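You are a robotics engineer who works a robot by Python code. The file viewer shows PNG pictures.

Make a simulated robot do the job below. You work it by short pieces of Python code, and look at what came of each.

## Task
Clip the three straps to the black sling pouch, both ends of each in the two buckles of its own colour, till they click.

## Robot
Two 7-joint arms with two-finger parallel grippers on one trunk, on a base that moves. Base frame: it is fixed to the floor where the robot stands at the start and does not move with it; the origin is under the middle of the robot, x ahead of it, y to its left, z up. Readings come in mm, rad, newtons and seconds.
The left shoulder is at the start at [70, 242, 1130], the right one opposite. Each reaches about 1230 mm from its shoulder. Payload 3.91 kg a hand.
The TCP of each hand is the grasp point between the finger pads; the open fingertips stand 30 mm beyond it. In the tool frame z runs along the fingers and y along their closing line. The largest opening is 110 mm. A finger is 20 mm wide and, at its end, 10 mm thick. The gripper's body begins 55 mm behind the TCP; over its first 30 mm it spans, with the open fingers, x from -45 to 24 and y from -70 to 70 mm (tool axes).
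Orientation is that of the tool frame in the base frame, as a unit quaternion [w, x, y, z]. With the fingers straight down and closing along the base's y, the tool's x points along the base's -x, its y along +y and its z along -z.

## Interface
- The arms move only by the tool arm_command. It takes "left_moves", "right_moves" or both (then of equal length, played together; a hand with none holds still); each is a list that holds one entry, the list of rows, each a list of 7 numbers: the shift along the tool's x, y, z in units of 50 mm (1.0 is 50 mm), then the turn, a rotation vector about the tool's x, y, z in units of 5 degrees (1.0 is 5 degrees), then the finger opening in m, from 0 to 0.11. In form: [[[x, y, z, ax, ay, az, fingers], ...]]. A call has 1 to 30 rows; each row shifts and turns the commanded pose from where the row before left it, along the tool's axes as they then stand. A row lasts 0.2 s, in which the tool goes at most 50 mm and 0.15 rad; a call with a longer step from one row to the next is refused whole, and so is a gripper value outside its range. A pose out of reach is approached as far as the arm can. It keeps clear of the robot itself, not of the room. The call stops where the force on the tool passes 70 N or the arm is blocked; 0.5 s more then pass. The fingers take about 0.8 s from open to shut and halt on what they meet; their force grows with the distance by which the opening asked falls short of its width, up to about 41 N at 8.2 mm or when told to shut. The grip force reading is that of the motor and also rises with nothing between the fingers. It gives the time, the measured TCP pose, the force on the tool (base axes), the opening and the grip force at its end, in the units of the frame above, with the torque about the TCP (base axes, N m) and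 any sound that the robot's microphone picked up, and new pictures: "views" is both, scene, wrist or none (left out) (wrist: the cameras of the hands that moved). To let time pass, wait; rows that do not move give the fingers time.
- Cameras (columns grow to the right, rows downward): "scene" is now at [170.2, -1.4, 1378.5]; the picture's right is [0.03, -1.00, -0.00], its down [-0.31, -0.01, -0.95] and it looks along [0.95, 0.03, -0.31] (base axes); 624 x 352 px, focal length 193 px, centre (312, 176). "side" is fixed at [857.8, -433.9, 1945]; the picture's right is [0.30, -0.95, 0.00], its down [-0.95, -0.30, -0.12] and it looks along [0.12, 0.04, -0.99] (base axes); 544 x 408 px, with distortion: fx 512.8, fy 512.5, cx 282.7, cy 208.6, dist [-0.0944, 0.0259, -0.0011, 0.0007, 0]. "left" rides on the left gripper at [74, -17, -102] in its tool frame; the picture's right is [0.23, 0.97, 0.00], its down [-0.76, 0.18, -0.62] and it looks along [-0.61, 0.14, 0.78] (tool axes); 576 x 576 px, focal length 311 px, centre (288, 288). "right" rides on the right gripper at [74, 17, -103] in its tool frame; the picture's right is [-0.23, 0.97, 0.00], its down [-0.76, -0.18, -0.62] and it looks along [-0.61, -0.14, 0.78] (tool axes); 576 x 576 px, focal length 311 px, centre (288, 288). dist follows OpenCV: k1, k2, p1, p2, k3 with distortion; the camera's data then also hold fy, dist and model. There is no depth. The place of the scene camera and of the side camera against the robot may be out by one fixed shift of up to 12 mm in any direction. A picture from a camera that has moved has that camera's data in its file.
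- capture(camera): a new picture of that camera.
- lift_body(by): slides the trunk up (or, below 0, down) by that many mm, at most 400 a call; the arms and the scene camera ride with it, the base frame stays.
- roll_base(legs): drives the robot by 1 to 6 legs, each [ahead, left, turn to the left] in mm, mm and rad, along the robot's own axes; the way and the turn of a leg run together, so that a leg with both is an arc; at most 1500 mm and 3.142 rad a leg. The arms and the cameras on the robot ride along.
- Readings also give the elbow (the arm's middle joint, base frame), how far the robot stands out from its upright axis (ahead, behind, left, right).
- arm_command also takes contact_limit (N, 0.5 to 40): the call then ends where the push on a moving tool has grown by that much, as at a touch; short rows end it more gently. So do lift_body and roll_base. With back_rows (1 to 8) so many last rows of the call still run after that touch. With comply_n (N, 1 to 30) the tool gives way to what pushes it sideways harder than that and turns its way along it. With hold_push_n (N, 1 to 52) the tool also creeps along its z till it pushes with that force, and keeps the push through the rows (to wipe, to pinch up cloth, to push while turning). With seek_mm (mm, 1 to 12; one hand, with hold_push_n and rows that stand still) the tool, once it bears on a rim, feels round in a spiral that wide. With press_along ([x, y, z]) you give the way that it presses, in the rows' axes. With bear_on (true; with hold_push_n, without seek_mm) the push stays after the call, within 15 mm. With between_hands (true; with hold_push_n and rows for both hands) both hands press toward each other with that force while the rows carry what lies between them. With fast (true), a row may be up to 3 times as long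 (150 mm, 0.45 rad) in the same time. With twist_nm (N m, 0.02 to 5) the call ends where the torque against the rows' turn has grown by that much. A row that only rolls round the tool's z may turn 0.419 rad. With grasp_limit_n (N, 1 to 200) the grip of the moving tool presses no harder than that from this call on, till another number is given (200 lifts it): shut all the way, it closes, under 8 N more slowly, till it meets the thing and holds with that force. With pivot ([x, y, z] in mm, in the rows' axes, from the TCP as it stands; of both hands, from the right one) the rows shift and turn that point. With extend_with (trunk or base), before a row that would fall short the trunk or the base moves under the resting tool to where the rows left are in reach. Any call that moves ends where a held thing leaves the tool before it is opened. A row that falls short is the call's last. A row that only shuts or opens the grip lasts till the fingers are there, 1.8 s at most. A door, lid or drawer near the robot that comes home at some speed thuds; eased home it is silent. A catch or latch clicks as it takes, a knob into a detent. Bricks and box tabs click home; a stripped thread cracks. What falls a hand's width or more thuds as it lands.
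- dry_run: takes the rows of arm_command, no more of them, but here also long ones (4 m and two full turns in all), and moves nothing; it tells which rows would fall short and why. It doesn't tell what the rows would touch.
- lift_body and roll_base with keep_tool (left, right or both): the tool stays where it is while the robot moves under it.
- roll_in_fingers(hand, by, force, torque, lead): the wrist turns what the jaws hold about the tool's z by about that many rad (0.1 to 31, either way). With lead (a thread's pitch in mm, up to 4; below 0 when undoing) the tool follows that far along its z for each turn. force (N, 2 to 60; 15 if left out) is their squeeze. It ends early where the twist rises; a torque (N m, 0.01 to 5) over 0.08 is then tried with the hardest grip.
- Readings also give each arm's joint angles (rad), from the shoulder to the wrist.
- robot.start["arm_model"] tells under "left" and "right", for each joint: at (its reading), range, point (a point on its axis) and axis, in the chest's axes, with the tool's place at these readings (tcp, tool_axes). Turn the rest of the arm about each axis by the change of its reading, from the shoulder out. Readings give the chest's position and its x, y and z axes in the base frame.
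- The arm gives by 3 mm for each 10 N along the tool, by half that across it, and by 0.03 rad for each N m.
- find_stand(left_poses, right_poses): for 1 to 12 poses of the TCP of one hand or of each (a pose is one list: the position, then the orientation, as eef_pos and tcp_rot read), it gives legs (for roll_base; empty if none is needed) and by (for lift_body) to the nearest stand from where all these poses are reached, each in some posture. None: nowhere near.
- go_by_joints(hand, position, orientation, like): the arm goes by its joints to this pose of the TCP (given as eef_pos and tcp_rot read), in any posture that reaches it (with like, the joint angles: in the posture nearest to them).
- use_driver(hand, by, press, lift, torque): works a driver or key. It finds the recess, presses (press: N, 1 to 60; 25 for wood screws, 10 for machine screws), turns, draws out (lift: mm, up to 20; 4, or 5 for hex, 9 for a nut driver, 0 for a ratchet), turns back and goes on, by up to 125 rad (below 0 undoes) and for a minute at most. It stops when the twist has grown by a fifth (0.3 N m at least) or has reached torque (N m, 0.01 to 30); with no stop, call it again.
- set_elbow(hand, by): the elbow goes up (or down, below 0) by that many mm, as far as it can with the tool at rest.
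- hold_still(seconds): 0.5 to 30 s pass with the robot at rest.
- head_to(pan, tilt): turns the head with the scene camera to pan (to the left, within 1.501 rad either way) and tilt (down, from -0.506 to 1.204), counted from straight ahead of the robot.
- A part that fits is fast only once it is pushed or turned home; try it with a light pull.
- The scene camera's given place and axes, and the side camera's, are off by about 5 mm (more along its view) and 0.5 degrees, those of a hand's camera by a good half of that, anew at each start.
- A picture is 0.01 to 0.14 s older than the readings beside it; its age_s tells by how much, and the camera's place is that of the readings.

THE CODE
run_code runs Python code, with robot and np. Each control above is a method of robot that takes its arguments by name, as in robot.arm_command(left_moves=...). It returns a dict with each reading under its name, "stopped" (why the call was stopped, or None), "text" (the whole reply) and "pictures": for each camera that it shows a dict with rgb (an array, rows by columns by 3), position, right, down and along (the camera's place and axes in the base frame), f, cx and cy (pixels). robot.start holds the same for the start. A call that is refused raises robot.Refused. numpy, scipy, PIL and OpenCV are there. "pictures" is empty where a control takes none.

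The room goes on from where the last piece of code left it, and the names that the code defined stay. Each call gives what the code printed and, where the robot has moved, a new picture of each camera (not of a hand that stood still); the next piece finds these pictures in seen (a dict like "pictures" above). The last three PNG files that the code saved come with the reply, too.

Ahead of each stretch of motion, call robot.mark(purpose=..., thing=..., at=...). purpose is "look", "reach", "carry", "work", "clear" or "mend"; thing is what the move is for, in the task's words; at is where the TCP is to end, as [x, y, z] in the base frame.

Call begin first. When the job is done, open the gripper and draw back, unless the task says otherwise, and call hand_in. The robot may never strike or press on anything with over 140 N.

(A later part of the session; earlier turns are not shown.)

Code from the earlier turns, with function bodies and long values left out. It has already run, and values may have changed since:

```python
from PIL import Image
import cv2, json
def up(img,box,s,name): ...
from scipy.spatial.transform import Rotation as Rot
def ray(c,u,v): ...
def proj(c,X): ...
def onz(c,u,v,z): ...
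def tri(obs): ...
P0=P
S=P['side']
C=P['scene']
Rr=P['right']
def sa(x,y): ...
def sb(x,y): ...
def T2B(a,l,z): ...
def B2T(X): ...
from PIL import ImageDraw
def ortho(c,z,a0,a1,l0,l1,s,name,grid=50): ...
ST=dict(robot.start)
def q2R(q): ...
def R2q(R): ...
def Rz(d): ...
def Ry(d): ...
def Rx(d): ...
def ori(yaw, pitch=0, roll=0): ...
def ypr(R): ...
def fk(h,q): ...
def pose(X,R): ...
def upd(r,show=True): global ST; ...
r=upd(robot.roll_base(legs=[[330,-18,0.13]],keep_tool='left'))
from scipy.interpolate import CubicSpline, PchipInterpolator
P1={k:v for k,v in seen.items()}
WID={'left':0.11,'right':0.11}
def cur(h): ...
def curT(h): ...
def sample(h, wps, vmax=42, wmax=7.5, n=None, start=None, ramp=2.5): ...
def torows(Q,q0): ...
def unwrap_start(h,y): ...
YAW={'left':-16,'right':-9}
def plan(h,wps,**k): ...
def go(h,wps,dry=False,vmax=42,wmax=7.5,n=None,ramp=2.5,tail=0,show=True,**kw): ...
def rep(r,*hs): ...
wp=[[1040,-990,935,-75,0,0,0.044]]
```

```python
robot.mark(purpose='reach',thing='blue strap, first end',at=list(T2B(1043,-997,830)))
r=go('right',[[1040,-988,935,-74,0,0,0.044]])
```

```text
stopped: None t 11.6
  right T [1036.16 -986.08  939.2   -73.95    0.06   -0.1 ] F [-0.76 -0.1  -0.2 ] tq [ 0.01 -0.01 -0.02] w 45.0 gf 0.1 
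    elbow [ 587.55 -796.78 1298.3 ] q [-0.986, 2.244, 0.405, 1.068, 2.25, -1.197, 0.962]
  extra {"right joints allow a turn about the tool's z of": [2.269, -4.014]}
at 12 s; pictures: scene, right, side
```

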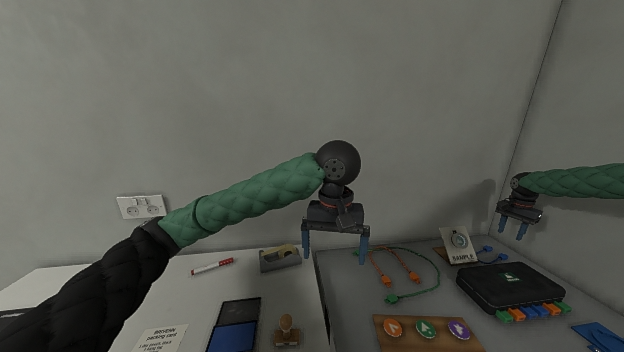

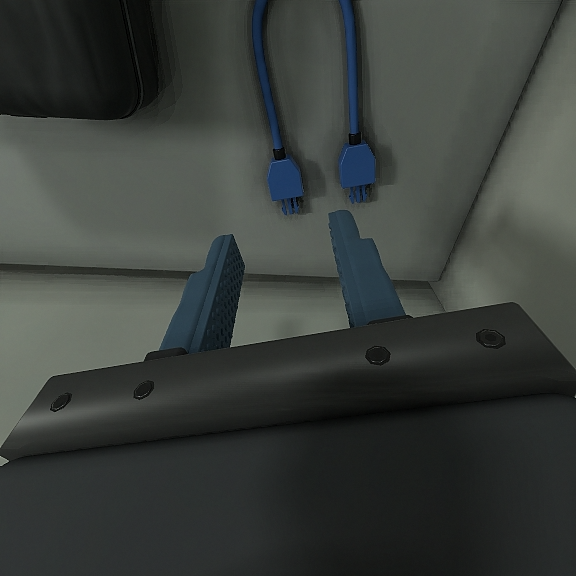

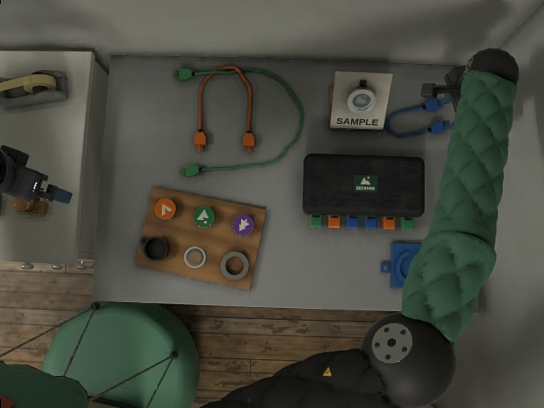

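```python
def crop(c,box,s,name,grid=10,gamma=0.6,marks=None):
    x0,y0,x1,y1=box
    im=cv2.resize(c['rgb'][y0:y1,x0:x1],None,fx=s,fy=s,interpolation=cv2.INTER_CUBIC)
    im=(255*(im/255.)**gamma).astype(np.uint8)
    I=Image.fromarray(im);D=ImageDraw.Draw(I,'RGBA')
    if grid:
        for x in range(-(-x0//grid)*grid,x1,grid):
            X=(x-x0+.5)*s;D.line([(X,0),(X,8)],fill=(255,255,0,255));D.text((X+2,8),str(x),fill=(255,255,0))
        for y in range(-(-y0//grid)*grid,y1,grid):
            Y=(y-y0+.5)*s;D.line([(0,Y),(8,Y)],fill=(255,255,0,255));D.text((10,Y-5),str(y),fill=(255,255,0))
    if marks is not None:
        for seg,col in marks:
            uv=proj(c,np.array(seg));pts=[((u-x0+.5)*s,(v-y0+.5)*s) for u,v in uv]
            if len(pts)==1: D.ellipse([pts[0][0]-3,pts[0][1]-3,pts[0][0]+3,pts[0][1]+3],outline=col)
            else: D.line(pts,fill=col,width=1)
    if name: I.save(name)
    return I
def cam2tool(c,p,R): return R.T@(c['position']-p),R.T@c['right'],R.T@c['down'],R.T@c['along']
H1=seen['right']
print(cam2tool(H1,*cur('right')));print(cam2tool(r['pictures']['right'],*cur('right')) if r['pictures'] else None)
print(cam2tool(P0['right'],np.array(robot.start['right_eef_pos']),q2R(robot.start['right_tcp_rot'])))
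print(cam2tool(P1['right'],np.array([938.1,-387,1067.5]),q2R([-0.001,-0.058,0.998,0.002])))
crop(H1,(255,125,385,230),10,'a.png')
crop(H1,(190,195,400,335),6,'b.png')
crop(P1['right'],(55,155,255,275),7,'c.png')
```

```text
(array([  74.34,   17.57, -102.4 ]), array([-0.23,  0.97,  0.  ]), array([-0.76, -0.18, -0.62]), array([-0.61, -0.14,  0.78]))
None
(array([  73.64,   18.16, -101.42]), array([-0.22,  0.97, -0.  ]), array([-0.76, -0.18, -0.62]), array([-0.61, -0.14,  0.78]))
(array([  73.37,   18.63, -104.19]), array([-0.23,  0.97,  0.  ]), array([-0.76, -0.18, -0.62]), array([-0.61, -0.14,  0.78]))
at 12 s; pictures: a.png, b.png, c.png
```

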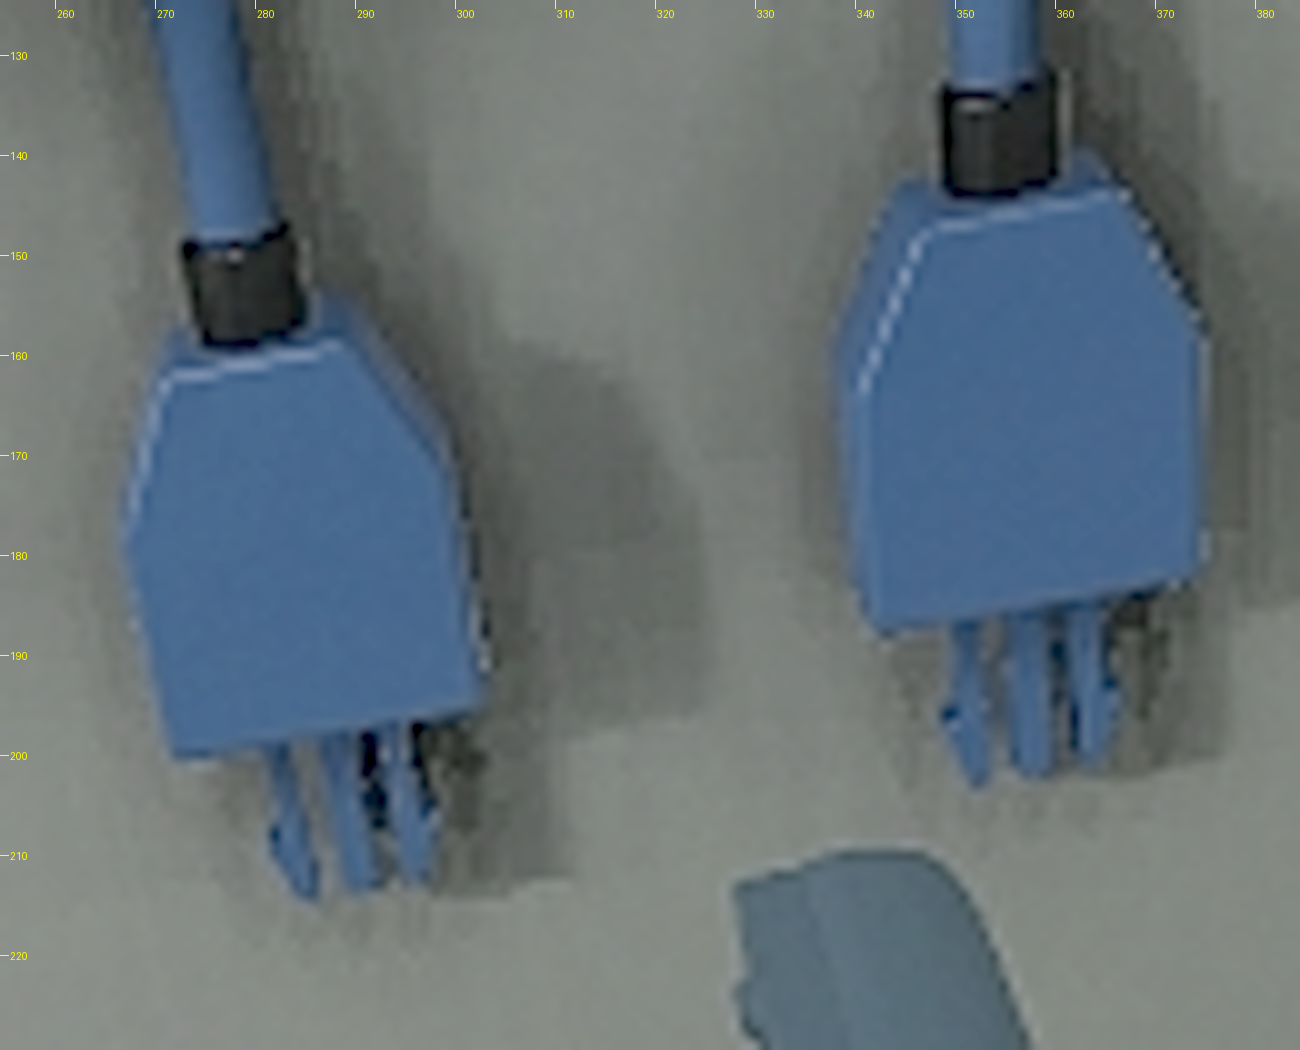

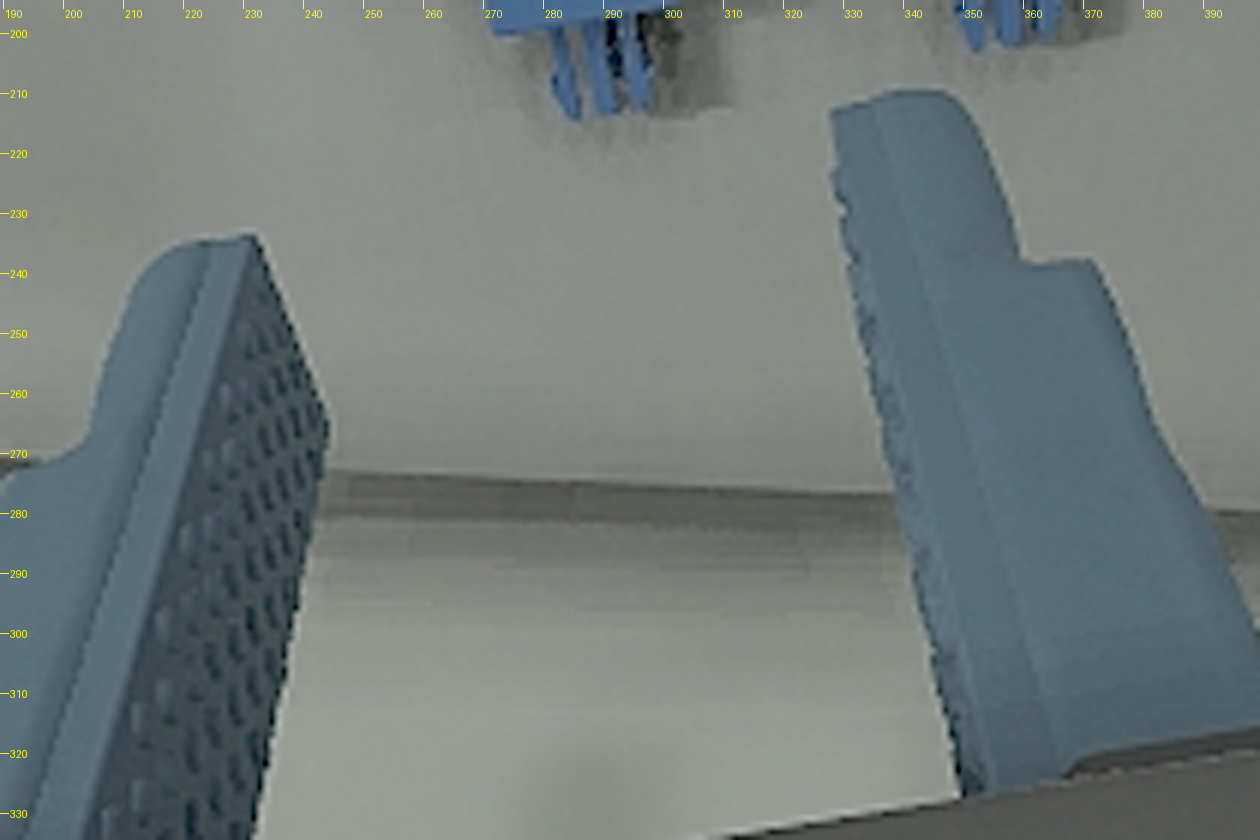

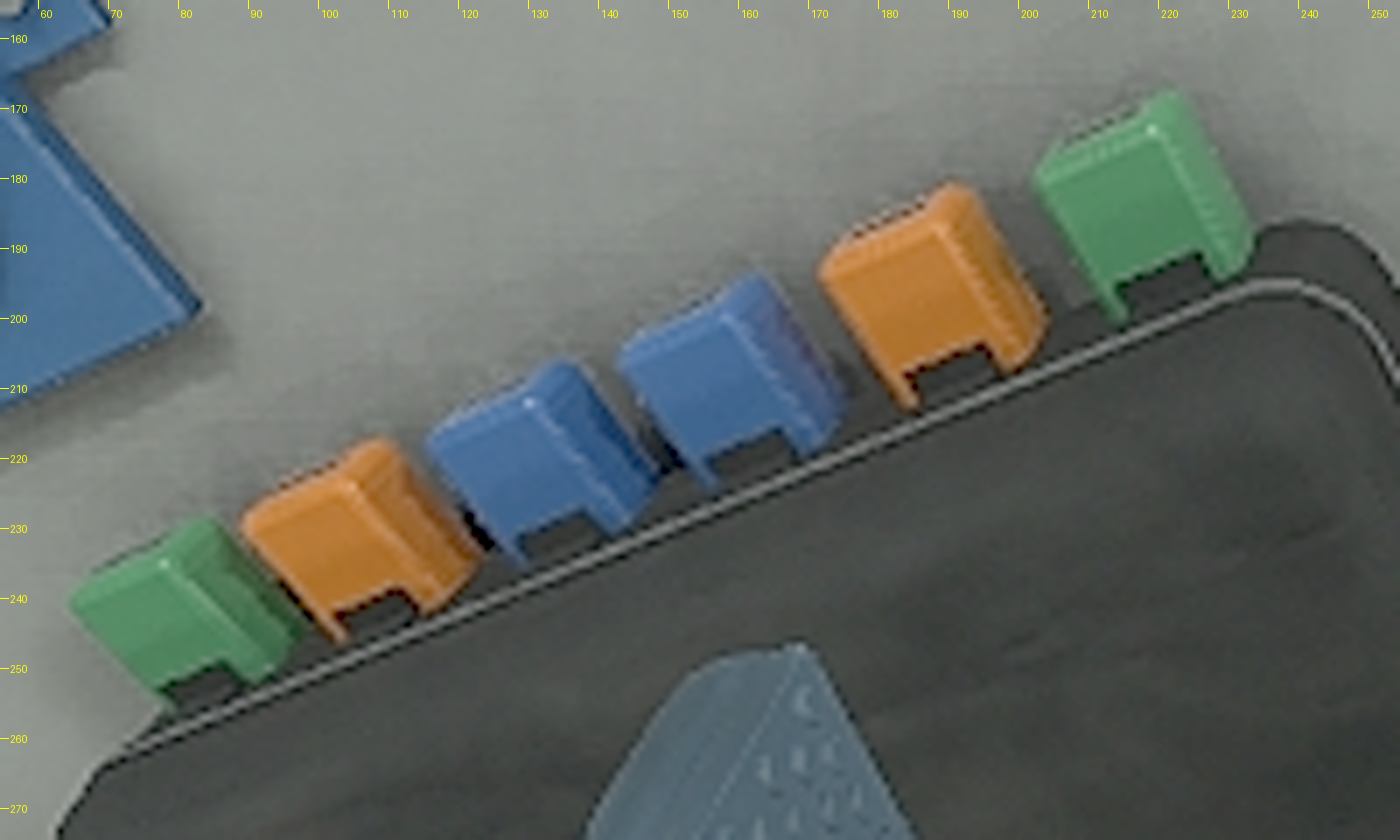

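```python
def mkcam(pos,right,down,along,rgb=None): return dict(position=np.array(pos,float),right=np.array(right,float),down=np.array(down,float),along=np.array(along,float),f=310.6,cx=288.,cy=288.,rgb=rgb)
np.set_printoptions(precision=4)
print(cam2tool(H1,*cur('right')))
np.set_printoptions(precision=2)
tc=mkcam(*cam2tool(H1,*cur('right')),rgb=H1['rgb'])
for w in(45,109.9):
    for x in (10,-10):
        print(w,x,proj(tc,[x,-w/2,30]),proj(tc,[x,w/2,30]))
crop(P1['right'],(140,235,200,300),12,'a.png');crop(P1['right'],(385,180,445,245),12,'b.png')
for z in (808,812,816):
    pts=[B2T(onz(H1,u,v,z)) for u,v in [(271.5,200.3),(303,195.5),(270.7,162),(289,158.5),(266.5,179),(299.8,171)]]
    print(z,np.array(pts)[:,:2].ravel(),np.linalg.norm(pts[0]-pts[1]))
print(tri([(H1,285,178),sa(1152,350)]),B2T(tri([(H1,285,178),sa(1152,350)])[0]))
# features seen by several cameras
print(B2T(tri([(P1['right'],351,111),sa(373,741)])[0]),B2T(tri([(P1['right'],443,88),sa(217,708)])[0]),B2T(tri([(P1['right'],443,88),(P1['left'],51,122)])[0]),B2T(tri([(P1['right'],542,63),(P1['left'],133,132)])[0]))
```

```text
(array([  74.3408,   17.5708, -102.4032]), array([-0.2297,  0.9733,  0.0001]), array([-0.7622, -0.1797, -0.6218]), array([-0.6052, -0.143 ,  0.7831]))
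45 10 [237.33 233.37] [330.88 213.2 ]
45 -10 [250.04 267.  ] [336.78 249.81]
109.9 10 [174.75 246.87] [403.79 197.47]
109.9 -10 [191.69 278.56] [403.96 236.5 ]
808 [ 1024.04 -1008.14  1048.43 -1003.05  1023.02  -979.12  1036.18  -976.04  1020.04  -991.62  1044.6   -984.51] 24.906765319569846
812 [ 1024.19 -1006.46  1048.16 -1001.45  1023.19  -977.93  1036.12  -974.9   1020.25  -990.22  1044.39  -983.22] 24.480096962917614
816 [ 1024.34 -1004.77  1047.88  -999.85  1023.35  -976.74  1036.06  -973.76  1020.47  -988.81  1044.19  -981.94] 24.053428606265555
(array([1263.11, -665.15,  839.25]), [4.3, 4.3]) [1034.28 -983.94  839.25]
[ 807.8 -557.8  791.3] [ 821.12 -470.16  806.23] [ 816.25 -473.72  819.38] [ 831.24 -387.54  819.24]
at 12 s; pictures: a.png, b.png
```

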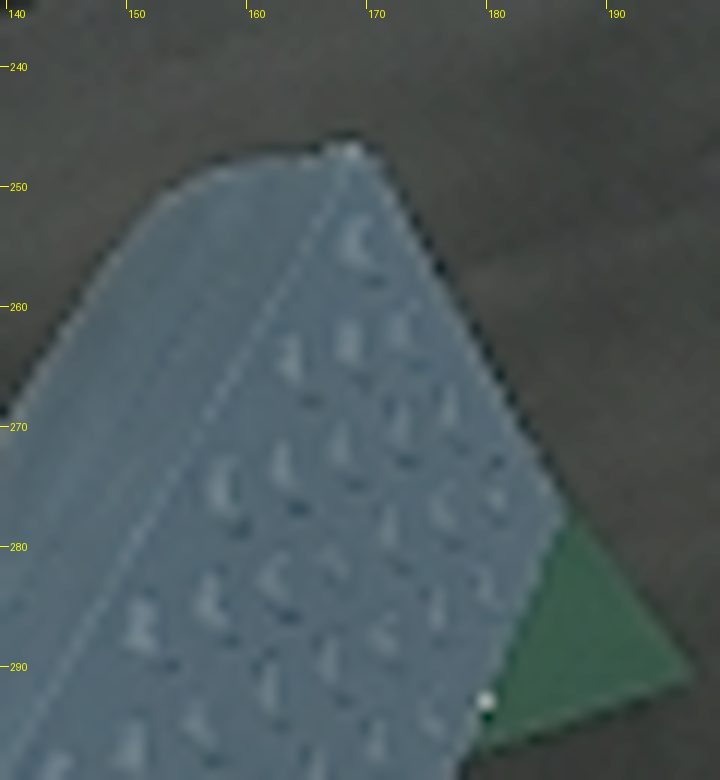

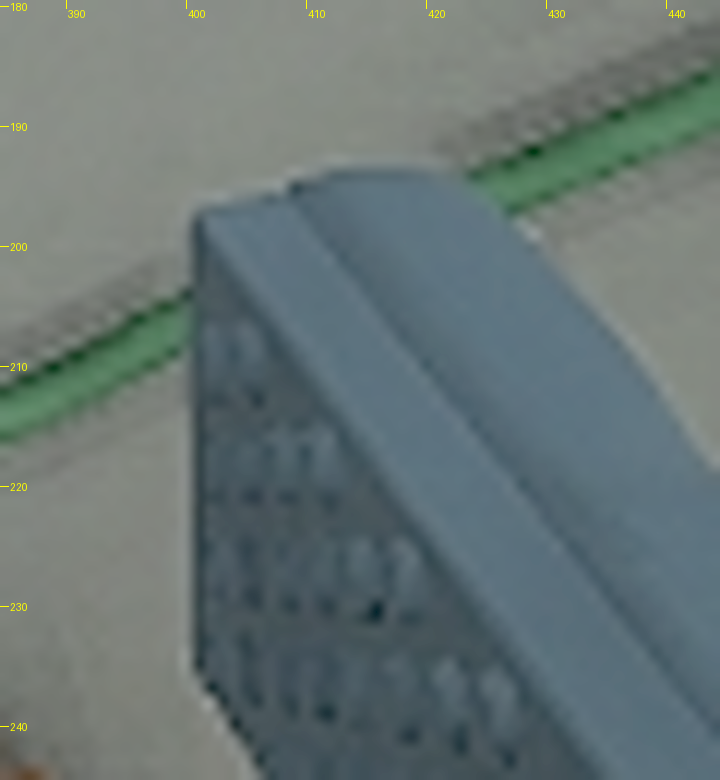

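```python
from scipy.optimize import least_squares
Rc_nom=np.array([tc['right'],tc['down'],tc['along']]).T
u_,_,vt=np.linalg.svd(Rc_nom);Rc_nom=u_@vt
pc_nom=np.array([74,17.3,-102.7])
def toolcam(x,rgb=None):
    Rc=Rc_nom@Rot.from_rotvec(np.radians(x[3:6])).as_matrix()
    c=mkcam(pc_nom+Rc_nom@x[:3],*Rc.T,rgb=rgb);c['cx']=c['cy']=287.5;return c
FO=[((1,-1,45),(231.8,233.5)),((-1,-1,45),(243.8,265)),((1,1,45),(327.8,212.5)),((1,-1,109.9),(169.8,246.3)),((-1,-1,109.9),(186.3,277)),((1,1,109.9),(400.7,197)),((-1,1,109.9),(400.8,235))]
def res(x):
    c=toolcam(x);o=[]
    for (sx,sy,w),uv in FO: o+=list((proj(c,[sx*(10+x[6]),sy*(w/2+x[7]),30])-uv)/0.5)
    return np.r_[o,x[:3]/2,x[3:6]/0.25,x[6:]/1]
f=least_squares(res,np.zeros(8));XC=f.x;print(XC,res(XC)[:14]*.5)
def hc(pic):
    Rw=np.array([pic['right'],pic['down'],pic['along']]).T
    Rc=Rw@Rot.from_rotvec(np.radians(XC[3:6])).as_matrix()
    c=mkcam(pic['position']+Rw@XC[:3],*Rc.T,rgb=pic['rgb']);c['cx']=c['cy']=287.5;return c
def tcp_of(pic):
    Rw=np.array([pic['right'],pic['down'],pic['along']]).T;R=Rw@Rc_nom.T
    return pic['position']-R@pc_nom,R
c=hc(H1)
for z in (808,812,816):
    pts=np.array([B2T(onz(c,u,v,z)) for u,v in [(271.5,200.3),(303,195.5),(270.7,162),(289,158.5),(266.5,179),(299.8,171)]])
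    fr=(pts[0]+pts[1])/2;re=(pts[2]+pts[3])/2
    print(z,fr,re,np.linalg.norm(pts[0]-pts[1]),np.linalg.norm(fr-re),np.degrees(np.arctan2(*(fr-re)[[1,0]])),np.degrees(np.arctan2(*(pts[1]-pts[0])[[1,0]]))-90)
print(B2T(onz(c,290,213.5,807)),B2T(onz(c,277.5,148,807)))
c1=hc(P1['right'])
for n,(u,v),s in [('purple',(351,111),(373,741)),('green',(443,88),(217,708)),('orangedisc',(542,63),(60,675)),('gplug',(478,173),(165,521)),('oplug',(383,259),(394,397))]:
    z=816 if 'plug' not in n else 812
    print(n,B2T(onz(c1,u,v,z)),B2T(onz(*sa(*s),z)))
print('pouch-ish',B2T(onz(c,285,179,812)),B2T(onz(*sa(1152,350),812)))
```

```text
[ 2.04 -0.16 -0.49 -0.02  0.04 -0.13 -0.38  0.78] [-0.03 -0.34  0.47  0.45  0.18  0.11 -0.18  0.13 -0.15 -0.12 -0.19  0.13 -0.   -0.35]
808 [ 1038.67 -1005.65   808.  ] [1031.93 -977.55  808.  ] 24.963362185555187 28.892753344163822 -76.50807794855147 -78.05346662845099
812 [ 1038.6 -1004.    812. ] [1031.98 -976.38  812.  ] 24.536229952878262 28.39838779547144 -76.50807794855108 -78.05346662845074
816 [ 1038.53 -1002.34   816.  ] [1032.02 -975.21  816.  ] 24.109097720201756 27.904022246778734 -76.50807794855243 -78.05346662845095
[ 1041.64 -1019.09   807.  ] [1029.98 -969.52  807.  ]
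purple [ 803.49 -557.83  816.  ] [ 805.72 -560.14  816.  ]
green [ 818.02 -470.15  816.  ] [ 821.51 -472.77  816.  ]
orangedisc [ 832.23 -383.16  816.  ] [ 837.38 -383.89  816.  ]
gplug [ 919.99 -438.99  812.  ] [ 926.97 -437.6   812.  ]
oplug [ 995.92 -563.18  812.  ] [1002.03 -564.13  812.  ]
pouch-ish [1036.28 -989.55  812.  ] [1043.33 -996.72  812.  ]
at 12 s; pictures: none, as the robot has not moved
```

```python
r=go('right',[[1035.8,-992,868,-77,0,0,0.042]],vmax=30,tail=1)
H2=seen if False else None
```

```text
stopped: None t 13.2
  right T [1037.94 -991.89  867.2   -76.73   -0.12    0.2 ] F [-0.45 -0.5  -1.  ] tq [-0.01 -0.03  0.  ] w 43.0 gf 0.2 
    elbow [ 608.51 -801.67 1263.4 ] q [-1.096, 2.253, 0.408, 1.035, 2.292, -1.11, 0.977]
  extra {"right joints allow a turn about the tool's z of": [2.269, -4.014]}
at 13 s; pictures: scene, right, side
```

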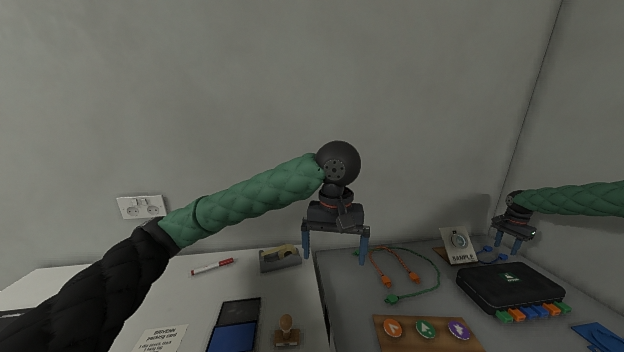

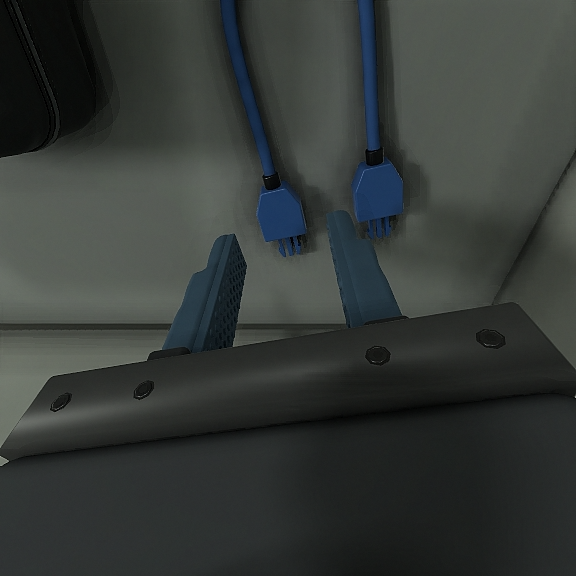

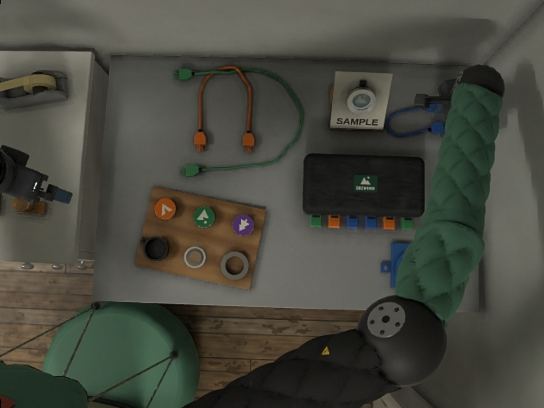

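```python
H2=seen['right']
crop(H2,(245,145,415,265),8,'a.png')
p,R=tcp_of(H2);print(B2T(p),ypr(R));p,R=tcp_of(H1);print(B2T(p),ypr(R))
def fkT(h):
    p,R,pts=fk(h,ST[h+'_joint angles']);CA=np.array(ST['chest axes']).T
    return np.r_[B2T(CA@p+ST['chest position']),ypr(CA@R)]
print(fkT('right'))
```

```text
[1038.41 -991.97  867.46] [-76.66  -0.01   0.1 ]
[1036.32 -985.68  938.9 ] [-73.95   0.06  -0.1 ]
[1030.47 -987.86  877.88  -76.89    0.18    0.62]
at 13 s; pictures: a.png
```

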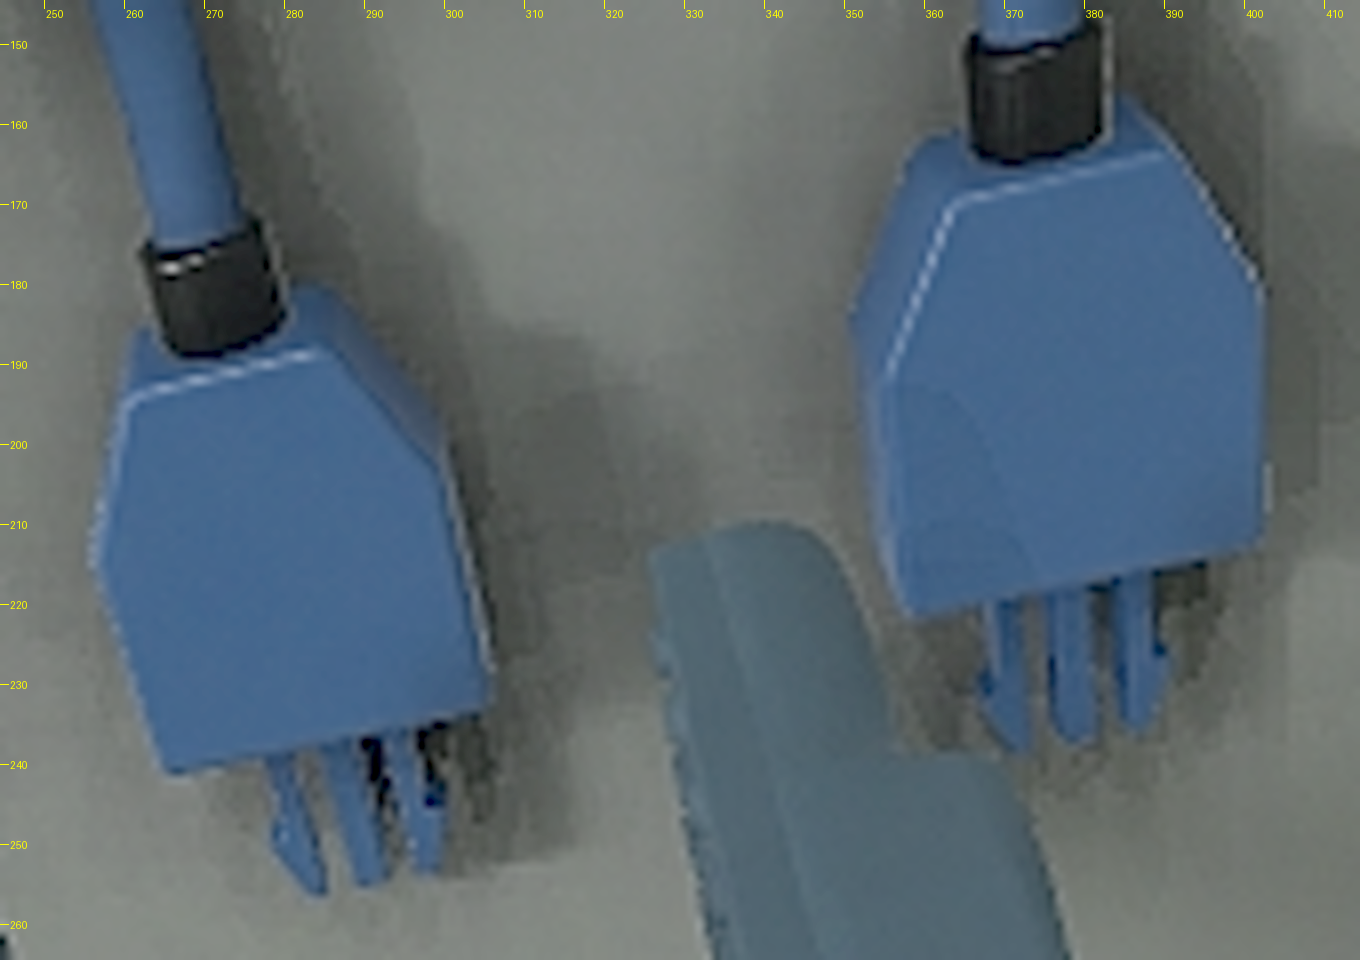

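```python
a,b=hc(H1),hc(H2)
prs=[((271.5,200.3),(265,241.3)),((303,195.5),(305.8,232.8)),((270.7,162),(260.5,194.5)),((289,158.5),(284.5,188.5)),((342.3,188.2),(358,221.8)),((374.5,182.5),(402.5,212.2)),((346.7,147.7),(363.7,170)),((366.5,143.7),(390,163.7)),((285.3,214.5),(284.3,256.5)),((352.3,203.2),(372,238.8))]
for p,q in prs:
    X,e=tri([(a,*p),(b,*q)]);print(B2T(X),e)
for z in (806,809,812):
    pts=np.array([B2T(onz(b,*q,z)) for p,q in prs])
    fr=(pts[0]+pts[1])/2;re=(pts[2]+pts[3])/2
    print(z,fr,re,np.linalg.norm(pts[0]-pts[1]),np.linalg.norm(fr-re),np.degrees(np.arctan2(*(fr-re)[[1,0]])),np.degrees(np.arctan2(*(pts[1]-pts[0])[[1,0]]))-90, np.linalg.norm(pts[4]-pts[0]))
    pts=np.array([B2T(onz(a,*p,z)) for p,q in prs]);print('   ',np.linalg.norm(pts[4]-pts[0]))
```

```text
[ 1027.05 -1006.02   813.52] [0.4, 0.4]
[ 1050.76 -1001.59   811.68] [0.1, 0.1]
[1026.16 -976.53  817.39] [0.5, 0.5]
[1038.58 -972.85  819.22] [0.3, 0.3]
[1079.41 -993.76  813.38] [0.0, 0.0]
[1102.83 -988.4   812.74] [0.1, 0.1]
[1076.89 -963.97  818.63] [0.0, 0.0]
[1090.65 -962.13  813.95] [0.4, 0.4]
[ 1038.17 -1019.06   809.45] [0.3, 0.3]
[ 1090.07 -1006.67   809.5 ] [0.1, 0.1]
806 [ 1039.06 -1007.58   806.  ] [1032.16 -979.62  806.  ] 25.12630064213152 28.79904234660009 -76.14915308258212 -76.59027497756149 55.92395642650708
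    55.93601982561322
809 [ 1039.07 -1005.91   809.  ] [1032.31 -978.46  809.  ] 24.66802448126759 28.273779405941557 -76.14915308258277 -76.59027497756162 54.90396480830267
    55.224294488768564
812 [ 1039.09 -1004.23   812.  ] [1032.45 -977.29  812.  ] 24.209748320403882 27.748516465282805 -76.14915308258236 -76.59027497756186 53.88397319009809
    54.51256915192394
at 13 s; pictures: none, as the robot has not moved
```

```python
def lin(h,pts,**kw):
    # explicit rows through absolute table poses
    q0=unwrap_start(h,YAW[h]);rows=torows(np.array(pts,float),q0)
    r=robot.arm_command(**{h+'_moves':[rows]},**kw);upd(r,False);WID[h]=rows[-1][6];YAW[h]=unwrap_start(h,pts[-1][3])[3];rep(r,h);return r
zs=list(np.linspace(860,835,5))+list(np.arange(833.5,820,-1.5))
r=lin('right',[[1036.1,-992.7,z,-76.3,0,0,0.042] for z in zs],contact_limit=3)
print(r['text'][:300])
```

```text
stopped: stopped in row 11 (right hand): the force on the tool changed by as much as was asked; the commanded pose now lies on the row's line, as far along as the tool got t 16.1
  right T [1035.58 -994.75  830.6   -76.88    0.16   -0.04] F [-0.7   0.82  2.9 ] tq [ 0.07 -0.02  0.01] w 42.9 gf 0.0 
    elbow [ 641.24 -777.47 1266.4 ] q [-1.119, 2.334, 0.237, 1.014, 2.485, -1.012, 0.89]
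  extra {"right joints allow a turn about the tool's z of": [2.269, -3.84], 'stopped in row 11 (right hand)': "the force on the tool changed by as much as was asked; the commanded pose now lies on the row's line, as far along as the tool got"}
t: 16.1
left_eef_pos: [863.2, 21.0, 1096.8]
left_tcp_rot: [0.001, 0.009, 1.0, 0.002]
left_force: [-0.3, -0.2, -0.4]
left_ft_torque: [-0.02, 0.0, 0.03]
left_grip_width: 109.9
left_gripper_force: 0.0
left_joint angles: [1.426, 0.372, -1.075, 2.171, 1.7, -2.016, 1.662]
left_elbow: [862.2, 474.2, 1073.2
at 16 s; pictures: scene, right, side
```

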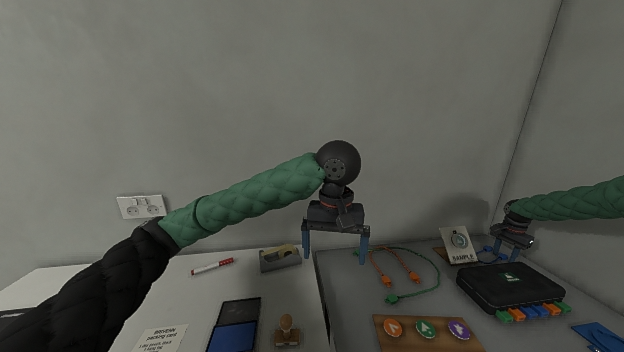

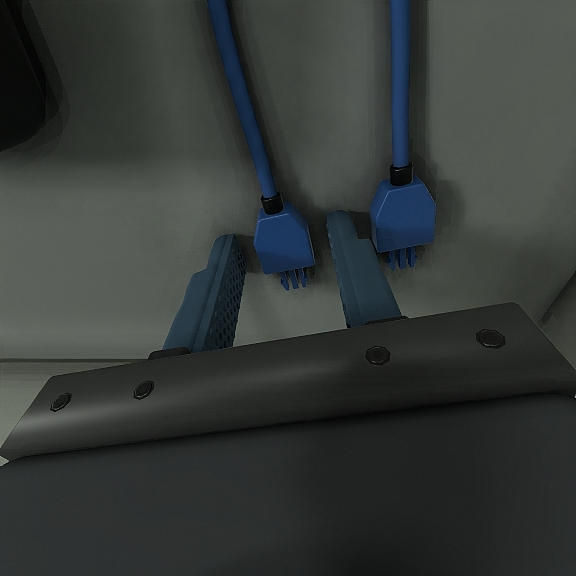

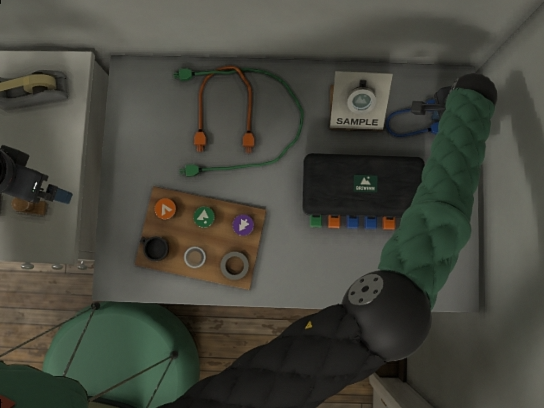

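```python
ZT=800.6
H3=seen['right']
crop(H3,(205,160,445,305),6,'a.png')
p,R=tcp_of(H3);print(B2T(p),ypr(R))
```

```text
[1035.75 -994.63  829.23] [-76.57   0.26  -0.01]
at 16 s; pictures: a.png
```

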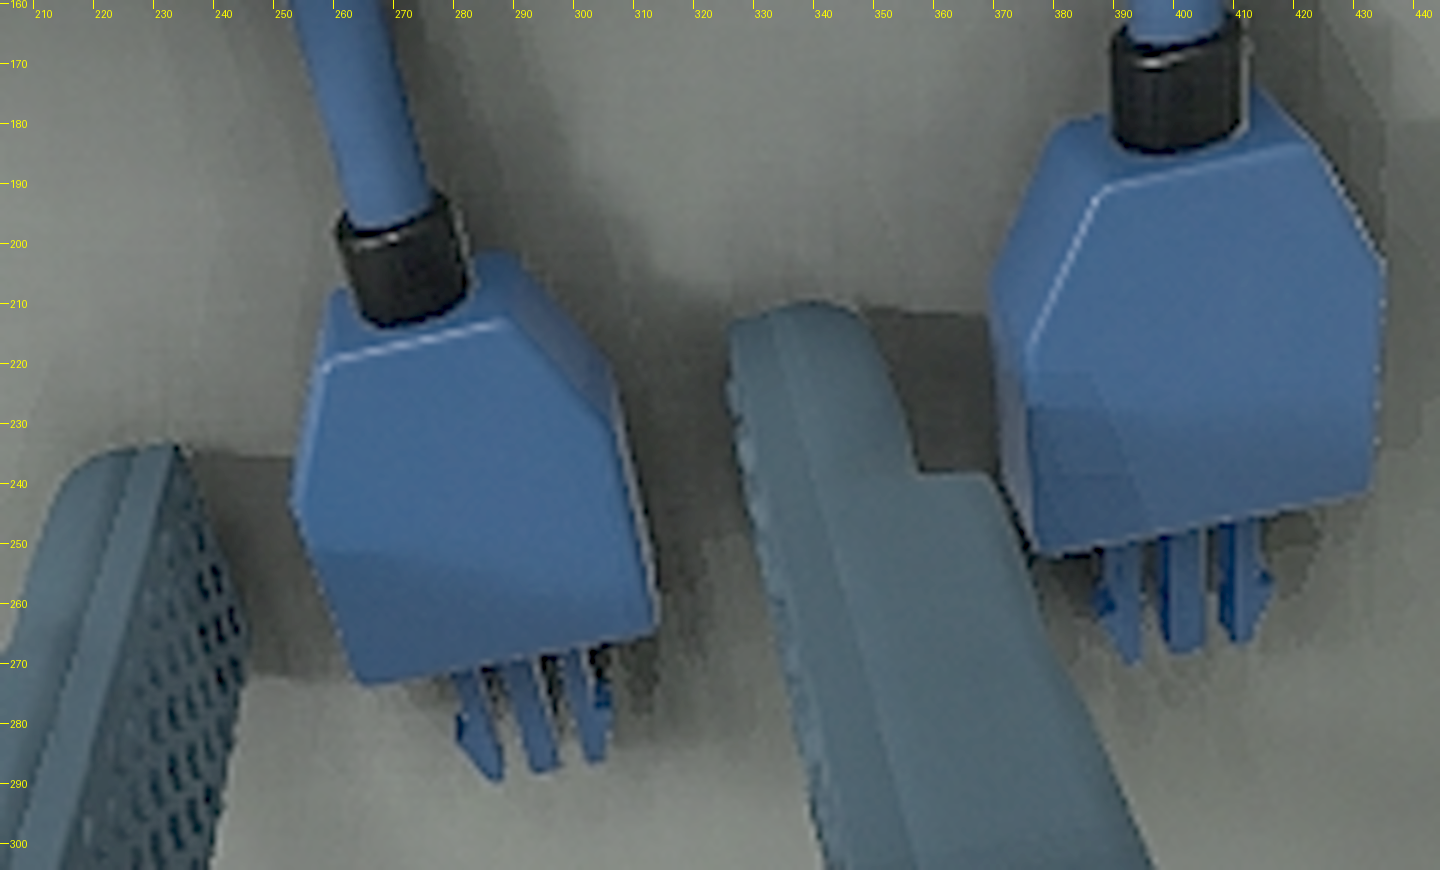

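```python
TC=toolcam(XC)
for p in [(259.5,207.5),(290,201.7),(306.3,220),(379.5,180.5),(369.5,207)]: print('bottom',onz(TC,*p,30))
for z in (20,18,16,14):
    print(z,[onz(TC,*p,z)[:2] for p in [(258.5,220),(289,213),(264,273.8),(313.5,264.8),(253.3,243),(307,229),(388,191),(376,219)]])
for z in (21,): print([onz(TC,*p,z) for p in [(287.3,289.7),(294.8,288),(303.5,286.5),(280.5,279),(306.3,275.5)]])
print(onz(TC,358,238.5,10),[ (z,onz(TC,358,238.5,z),onz(TC,370,238.5,z)) for z in (5,10,15)])
```

```text
bottom [19.15 -6.62 30.  ]
bottom [18.69  7.48 30.  ]
bottom [ 8.26 12.89 30.  ]
bottom [19.26 47.01 30.  ]
bottom [ 8.05 42.01 30.  ]
20 [array([17.88, -6.7 ]), array([18.05,  6.84]), array([-10.24, -12.22]), array([-10.49,  12.27]), array([  7.49, -12.23]), array([ 8.89, 12.85]), array([18.25, 48.08]), array([ 6.85, 42.66])]
18 [array([18.79, -6.28]), array([18.96,  7.04]), array([ -8.87, -11.7 ]), array([-9.12, 12.39]), array([  8.57, -11.72]), array([ 9.95, 12.96]), array([19.16, 47.61]), array([ 7.94, 42.28])]
16 [array([19.7 , -5.85]), array([19.86,  7.25]), array([ -7.5 , -11.19]), array([-7.74, 12.51]), array([  9.65, -11.2 ]), array([11.01, 13.06]), array([20.07, 47.14]), array([ 9.03, 41.9 ])]
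14 [array([20.61, -5.43]), array([20.77,  7.45]), array([ -6.13, -10.68]), array([-6.37, 12.62]), array([ 10.73, -10.69]), array([12.07, 13.17]), array([20.97, 46.68]), array([10.12, 41.53])]
[array([-23.32,  -3.59,  21.  ]), array([-23.1 ,   0.39,  21.  ]), array([-23.15,   4.91,  21.  ]), array([-15.87,  -5.33,  21.  ]), array([-16.67,   7.62,  21.  ])]
[ 5.12 33.06 10.  ] [(5, array([ 8.17, 32.45,  5.  ]), array([ 7.09, 37.06,  5.  ])), (10, array([ 5.12, 33.06, 10.  ]), array([ 4.  , 37.88, 10.  ])), (15, array([ 2.08, 33.66, 15.  ]), array([ 0.9, 38.7, 15. ]))]
at 16 s; pictures: none, as the robot has not moved
```

```python
def rel(h,rows,show=True,**kw):
    # rows in mm and degrees, tool axes
    rr=[[x[0]/50,x[1]/50,x[2]/50,x[3]/5,x[4]/5,x[5]/5,x[6]] for x in rows]
    rr=[[float(v) for v in x] for x in rr]
    r=robot.arm_command(**{h+'_moves':[rr]},**kw);upd(r,False);WID[h]=rr[-1][6];YAW[h]=unwrap_start(h,YAW[h])[3]
    if show: rep(r,h)
    return r
r=rel('right',[[2,0.2,-1.5,0,0,0,0.038],[2,0.2,0,0,0,0,0.032],[0,0,0,0,0,0,0.0],[0,0,0,0,0,0,0.0]])
G1=robot.capture(camera='right')['pictures']['right']
if 18<r['right_grip_width']<27:
    robot.mark(purpose='carry',thing='blue strap, first end',at=list(T2B(780,-835,845)))
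    r=go('right',[[1045,-992,1000,-76,0,0,0.0]],vmax=28)
crop(G1,(205,160,445,305),6,'a.png')
```

```text
stopped: None t 17.5
  right T [1035.75 -991.58  828.9   -76.73   -0.1    -0.06] F [ 0.36  0.52 -0.5 ] tq [0.01 0.01 0.  ] w 23.7 gf 40.9 
    elbow [ 634.51 -777.75 1267.6 ] q [-1.114, 2.321, 0.257, 1.03, 2.459, -1.016, 0.908]
  extra {"right joints allow a turn about the tool's z of": [2.269, -3.84]}
stopped: stopped in row 8 (right hand): the held thing left the tool; the commanded pose is now the measured one t 19.4
  right T [1042.57 -992.05  952.7   -76.06    0.37   -0.18] F [0.14 0.48 0.2 ] tq [-0.03  0.02 -0.03] w 0.0 gf 32.0 
    elbow [ 607.27 -772.64 1324.5 ] q [-0.951, 2.32, 0.257, 1.04, 2.398, -1.164, 0.93]
  extra {"right joints allow a turn about the tool's z of": [2.269, -4.014], 'stopped in row 8 (right hand)': 'the held thing left the tool; the commanded pose is now the measured one'}
at 19 s; pictures: scene, right, side, a.png
```

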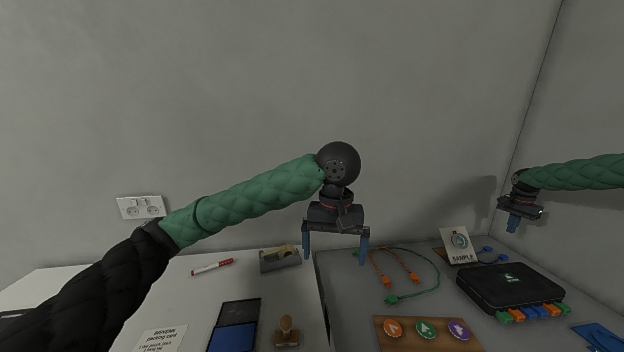

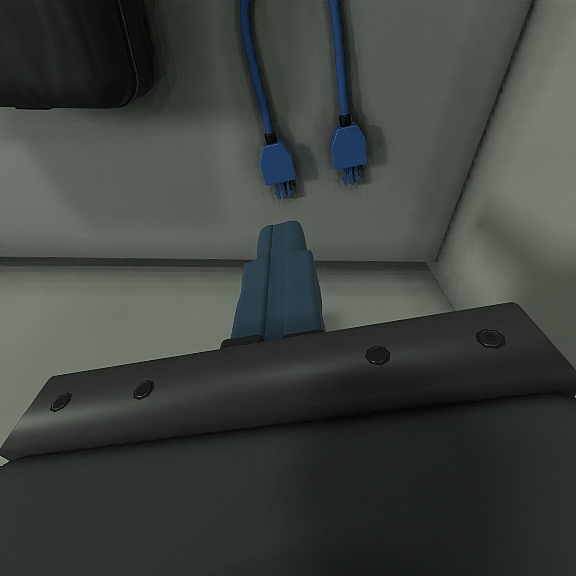

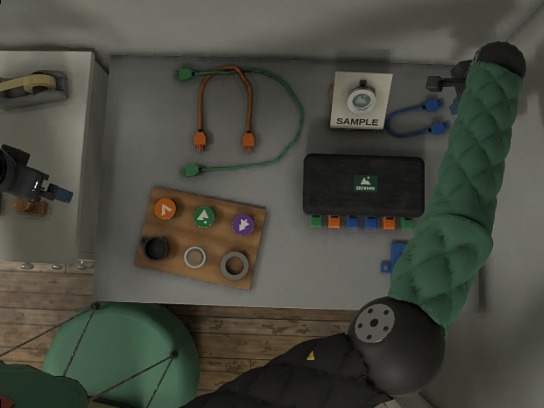

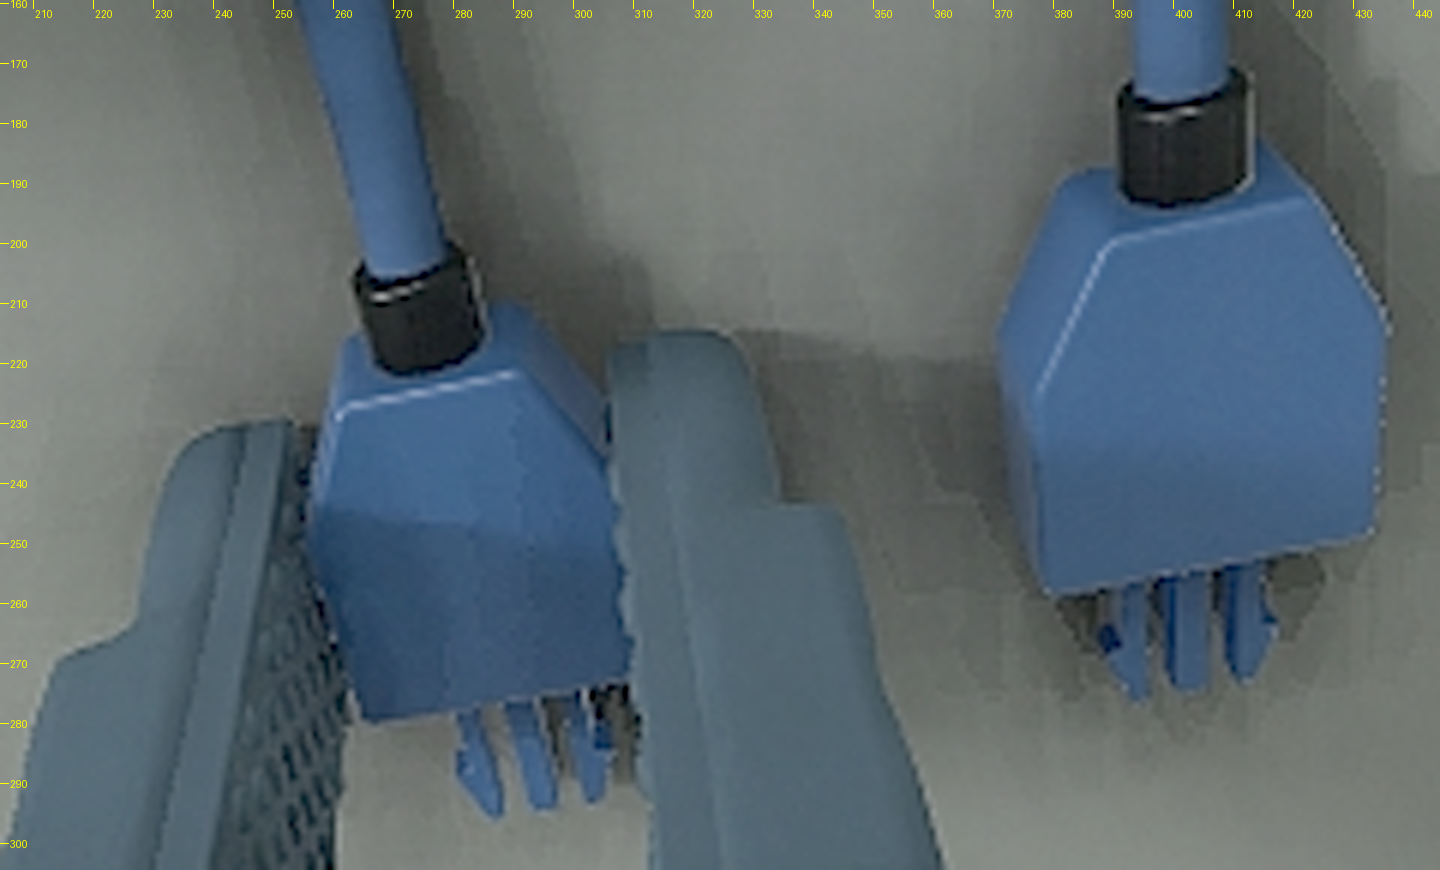

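```python
print(r['text'])
H4=seen['right']
crop(H4,(235,110,385,345),5,'a.png')
c=hc(H4)
ortho(c,813,980,1130,-1050,-900,7,'b.png',grid=10)
ortho(hc(H1),813,980,1130,-1050,-900,7,'c.png',grid=10)
```

```text
t: 19.4
left_eef_pos: [864.0, 22.7, 1096.1]
left_tcp_rot: [0.0, 0.009, 1.0, 0.002]
left_force: [0.5, -0.6, 1.0]
left_ft_torque: [0.03, 0.02, 0.02]
left_grip_width: 109.9
left_gripper_force: 0.0
left_joint angles: [1.422, 0.374, -1.077, 2.173, 1.696, -2.014, 1.658]
left_elbow: [862.5, 477.1, 1078.9]
right_eef_pos: [1273.3, -670.7, 952.7]
right_tcp_rot: [0.002, 0.502, 0.865, -0.003]
right_force: [0.0, 0.5, 0.2]
right_ft_torque: [-0.03, 0.01, -0.03]
right_grip_width: 0.0
right_gripper_force: 32.0
right_joint angles: [-0.951, 2.32, 0.257, 1.04, 2.398, -1.164, 0.93]
right_elbow: [794.7, -578.1, 1324.5]
right joints allow a turn about the tool's z of: [2.269, -4.014]
trunk travel left (down, up): [-579.0, 361.0]
robot x, y, heading: [331.0, 3.5, 0.116]
stands out: [921.0, 270.0, 493.0, 829.0]
chest position: [342.8, -2.1, 1132.4]
chest axes: [[0.9934, 0.1143, -0.0107], [-0.1142, 0.9934, 0.0041], [0.0111, -0.0028, 0.9999]]
head pan, tilt: [0.026, 0.307]
stopped in row 8 (right hand): the held thing left the tool; the commanded pose is now the measured one
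at 19 s; pictures: a.png, b.png, c.png
```

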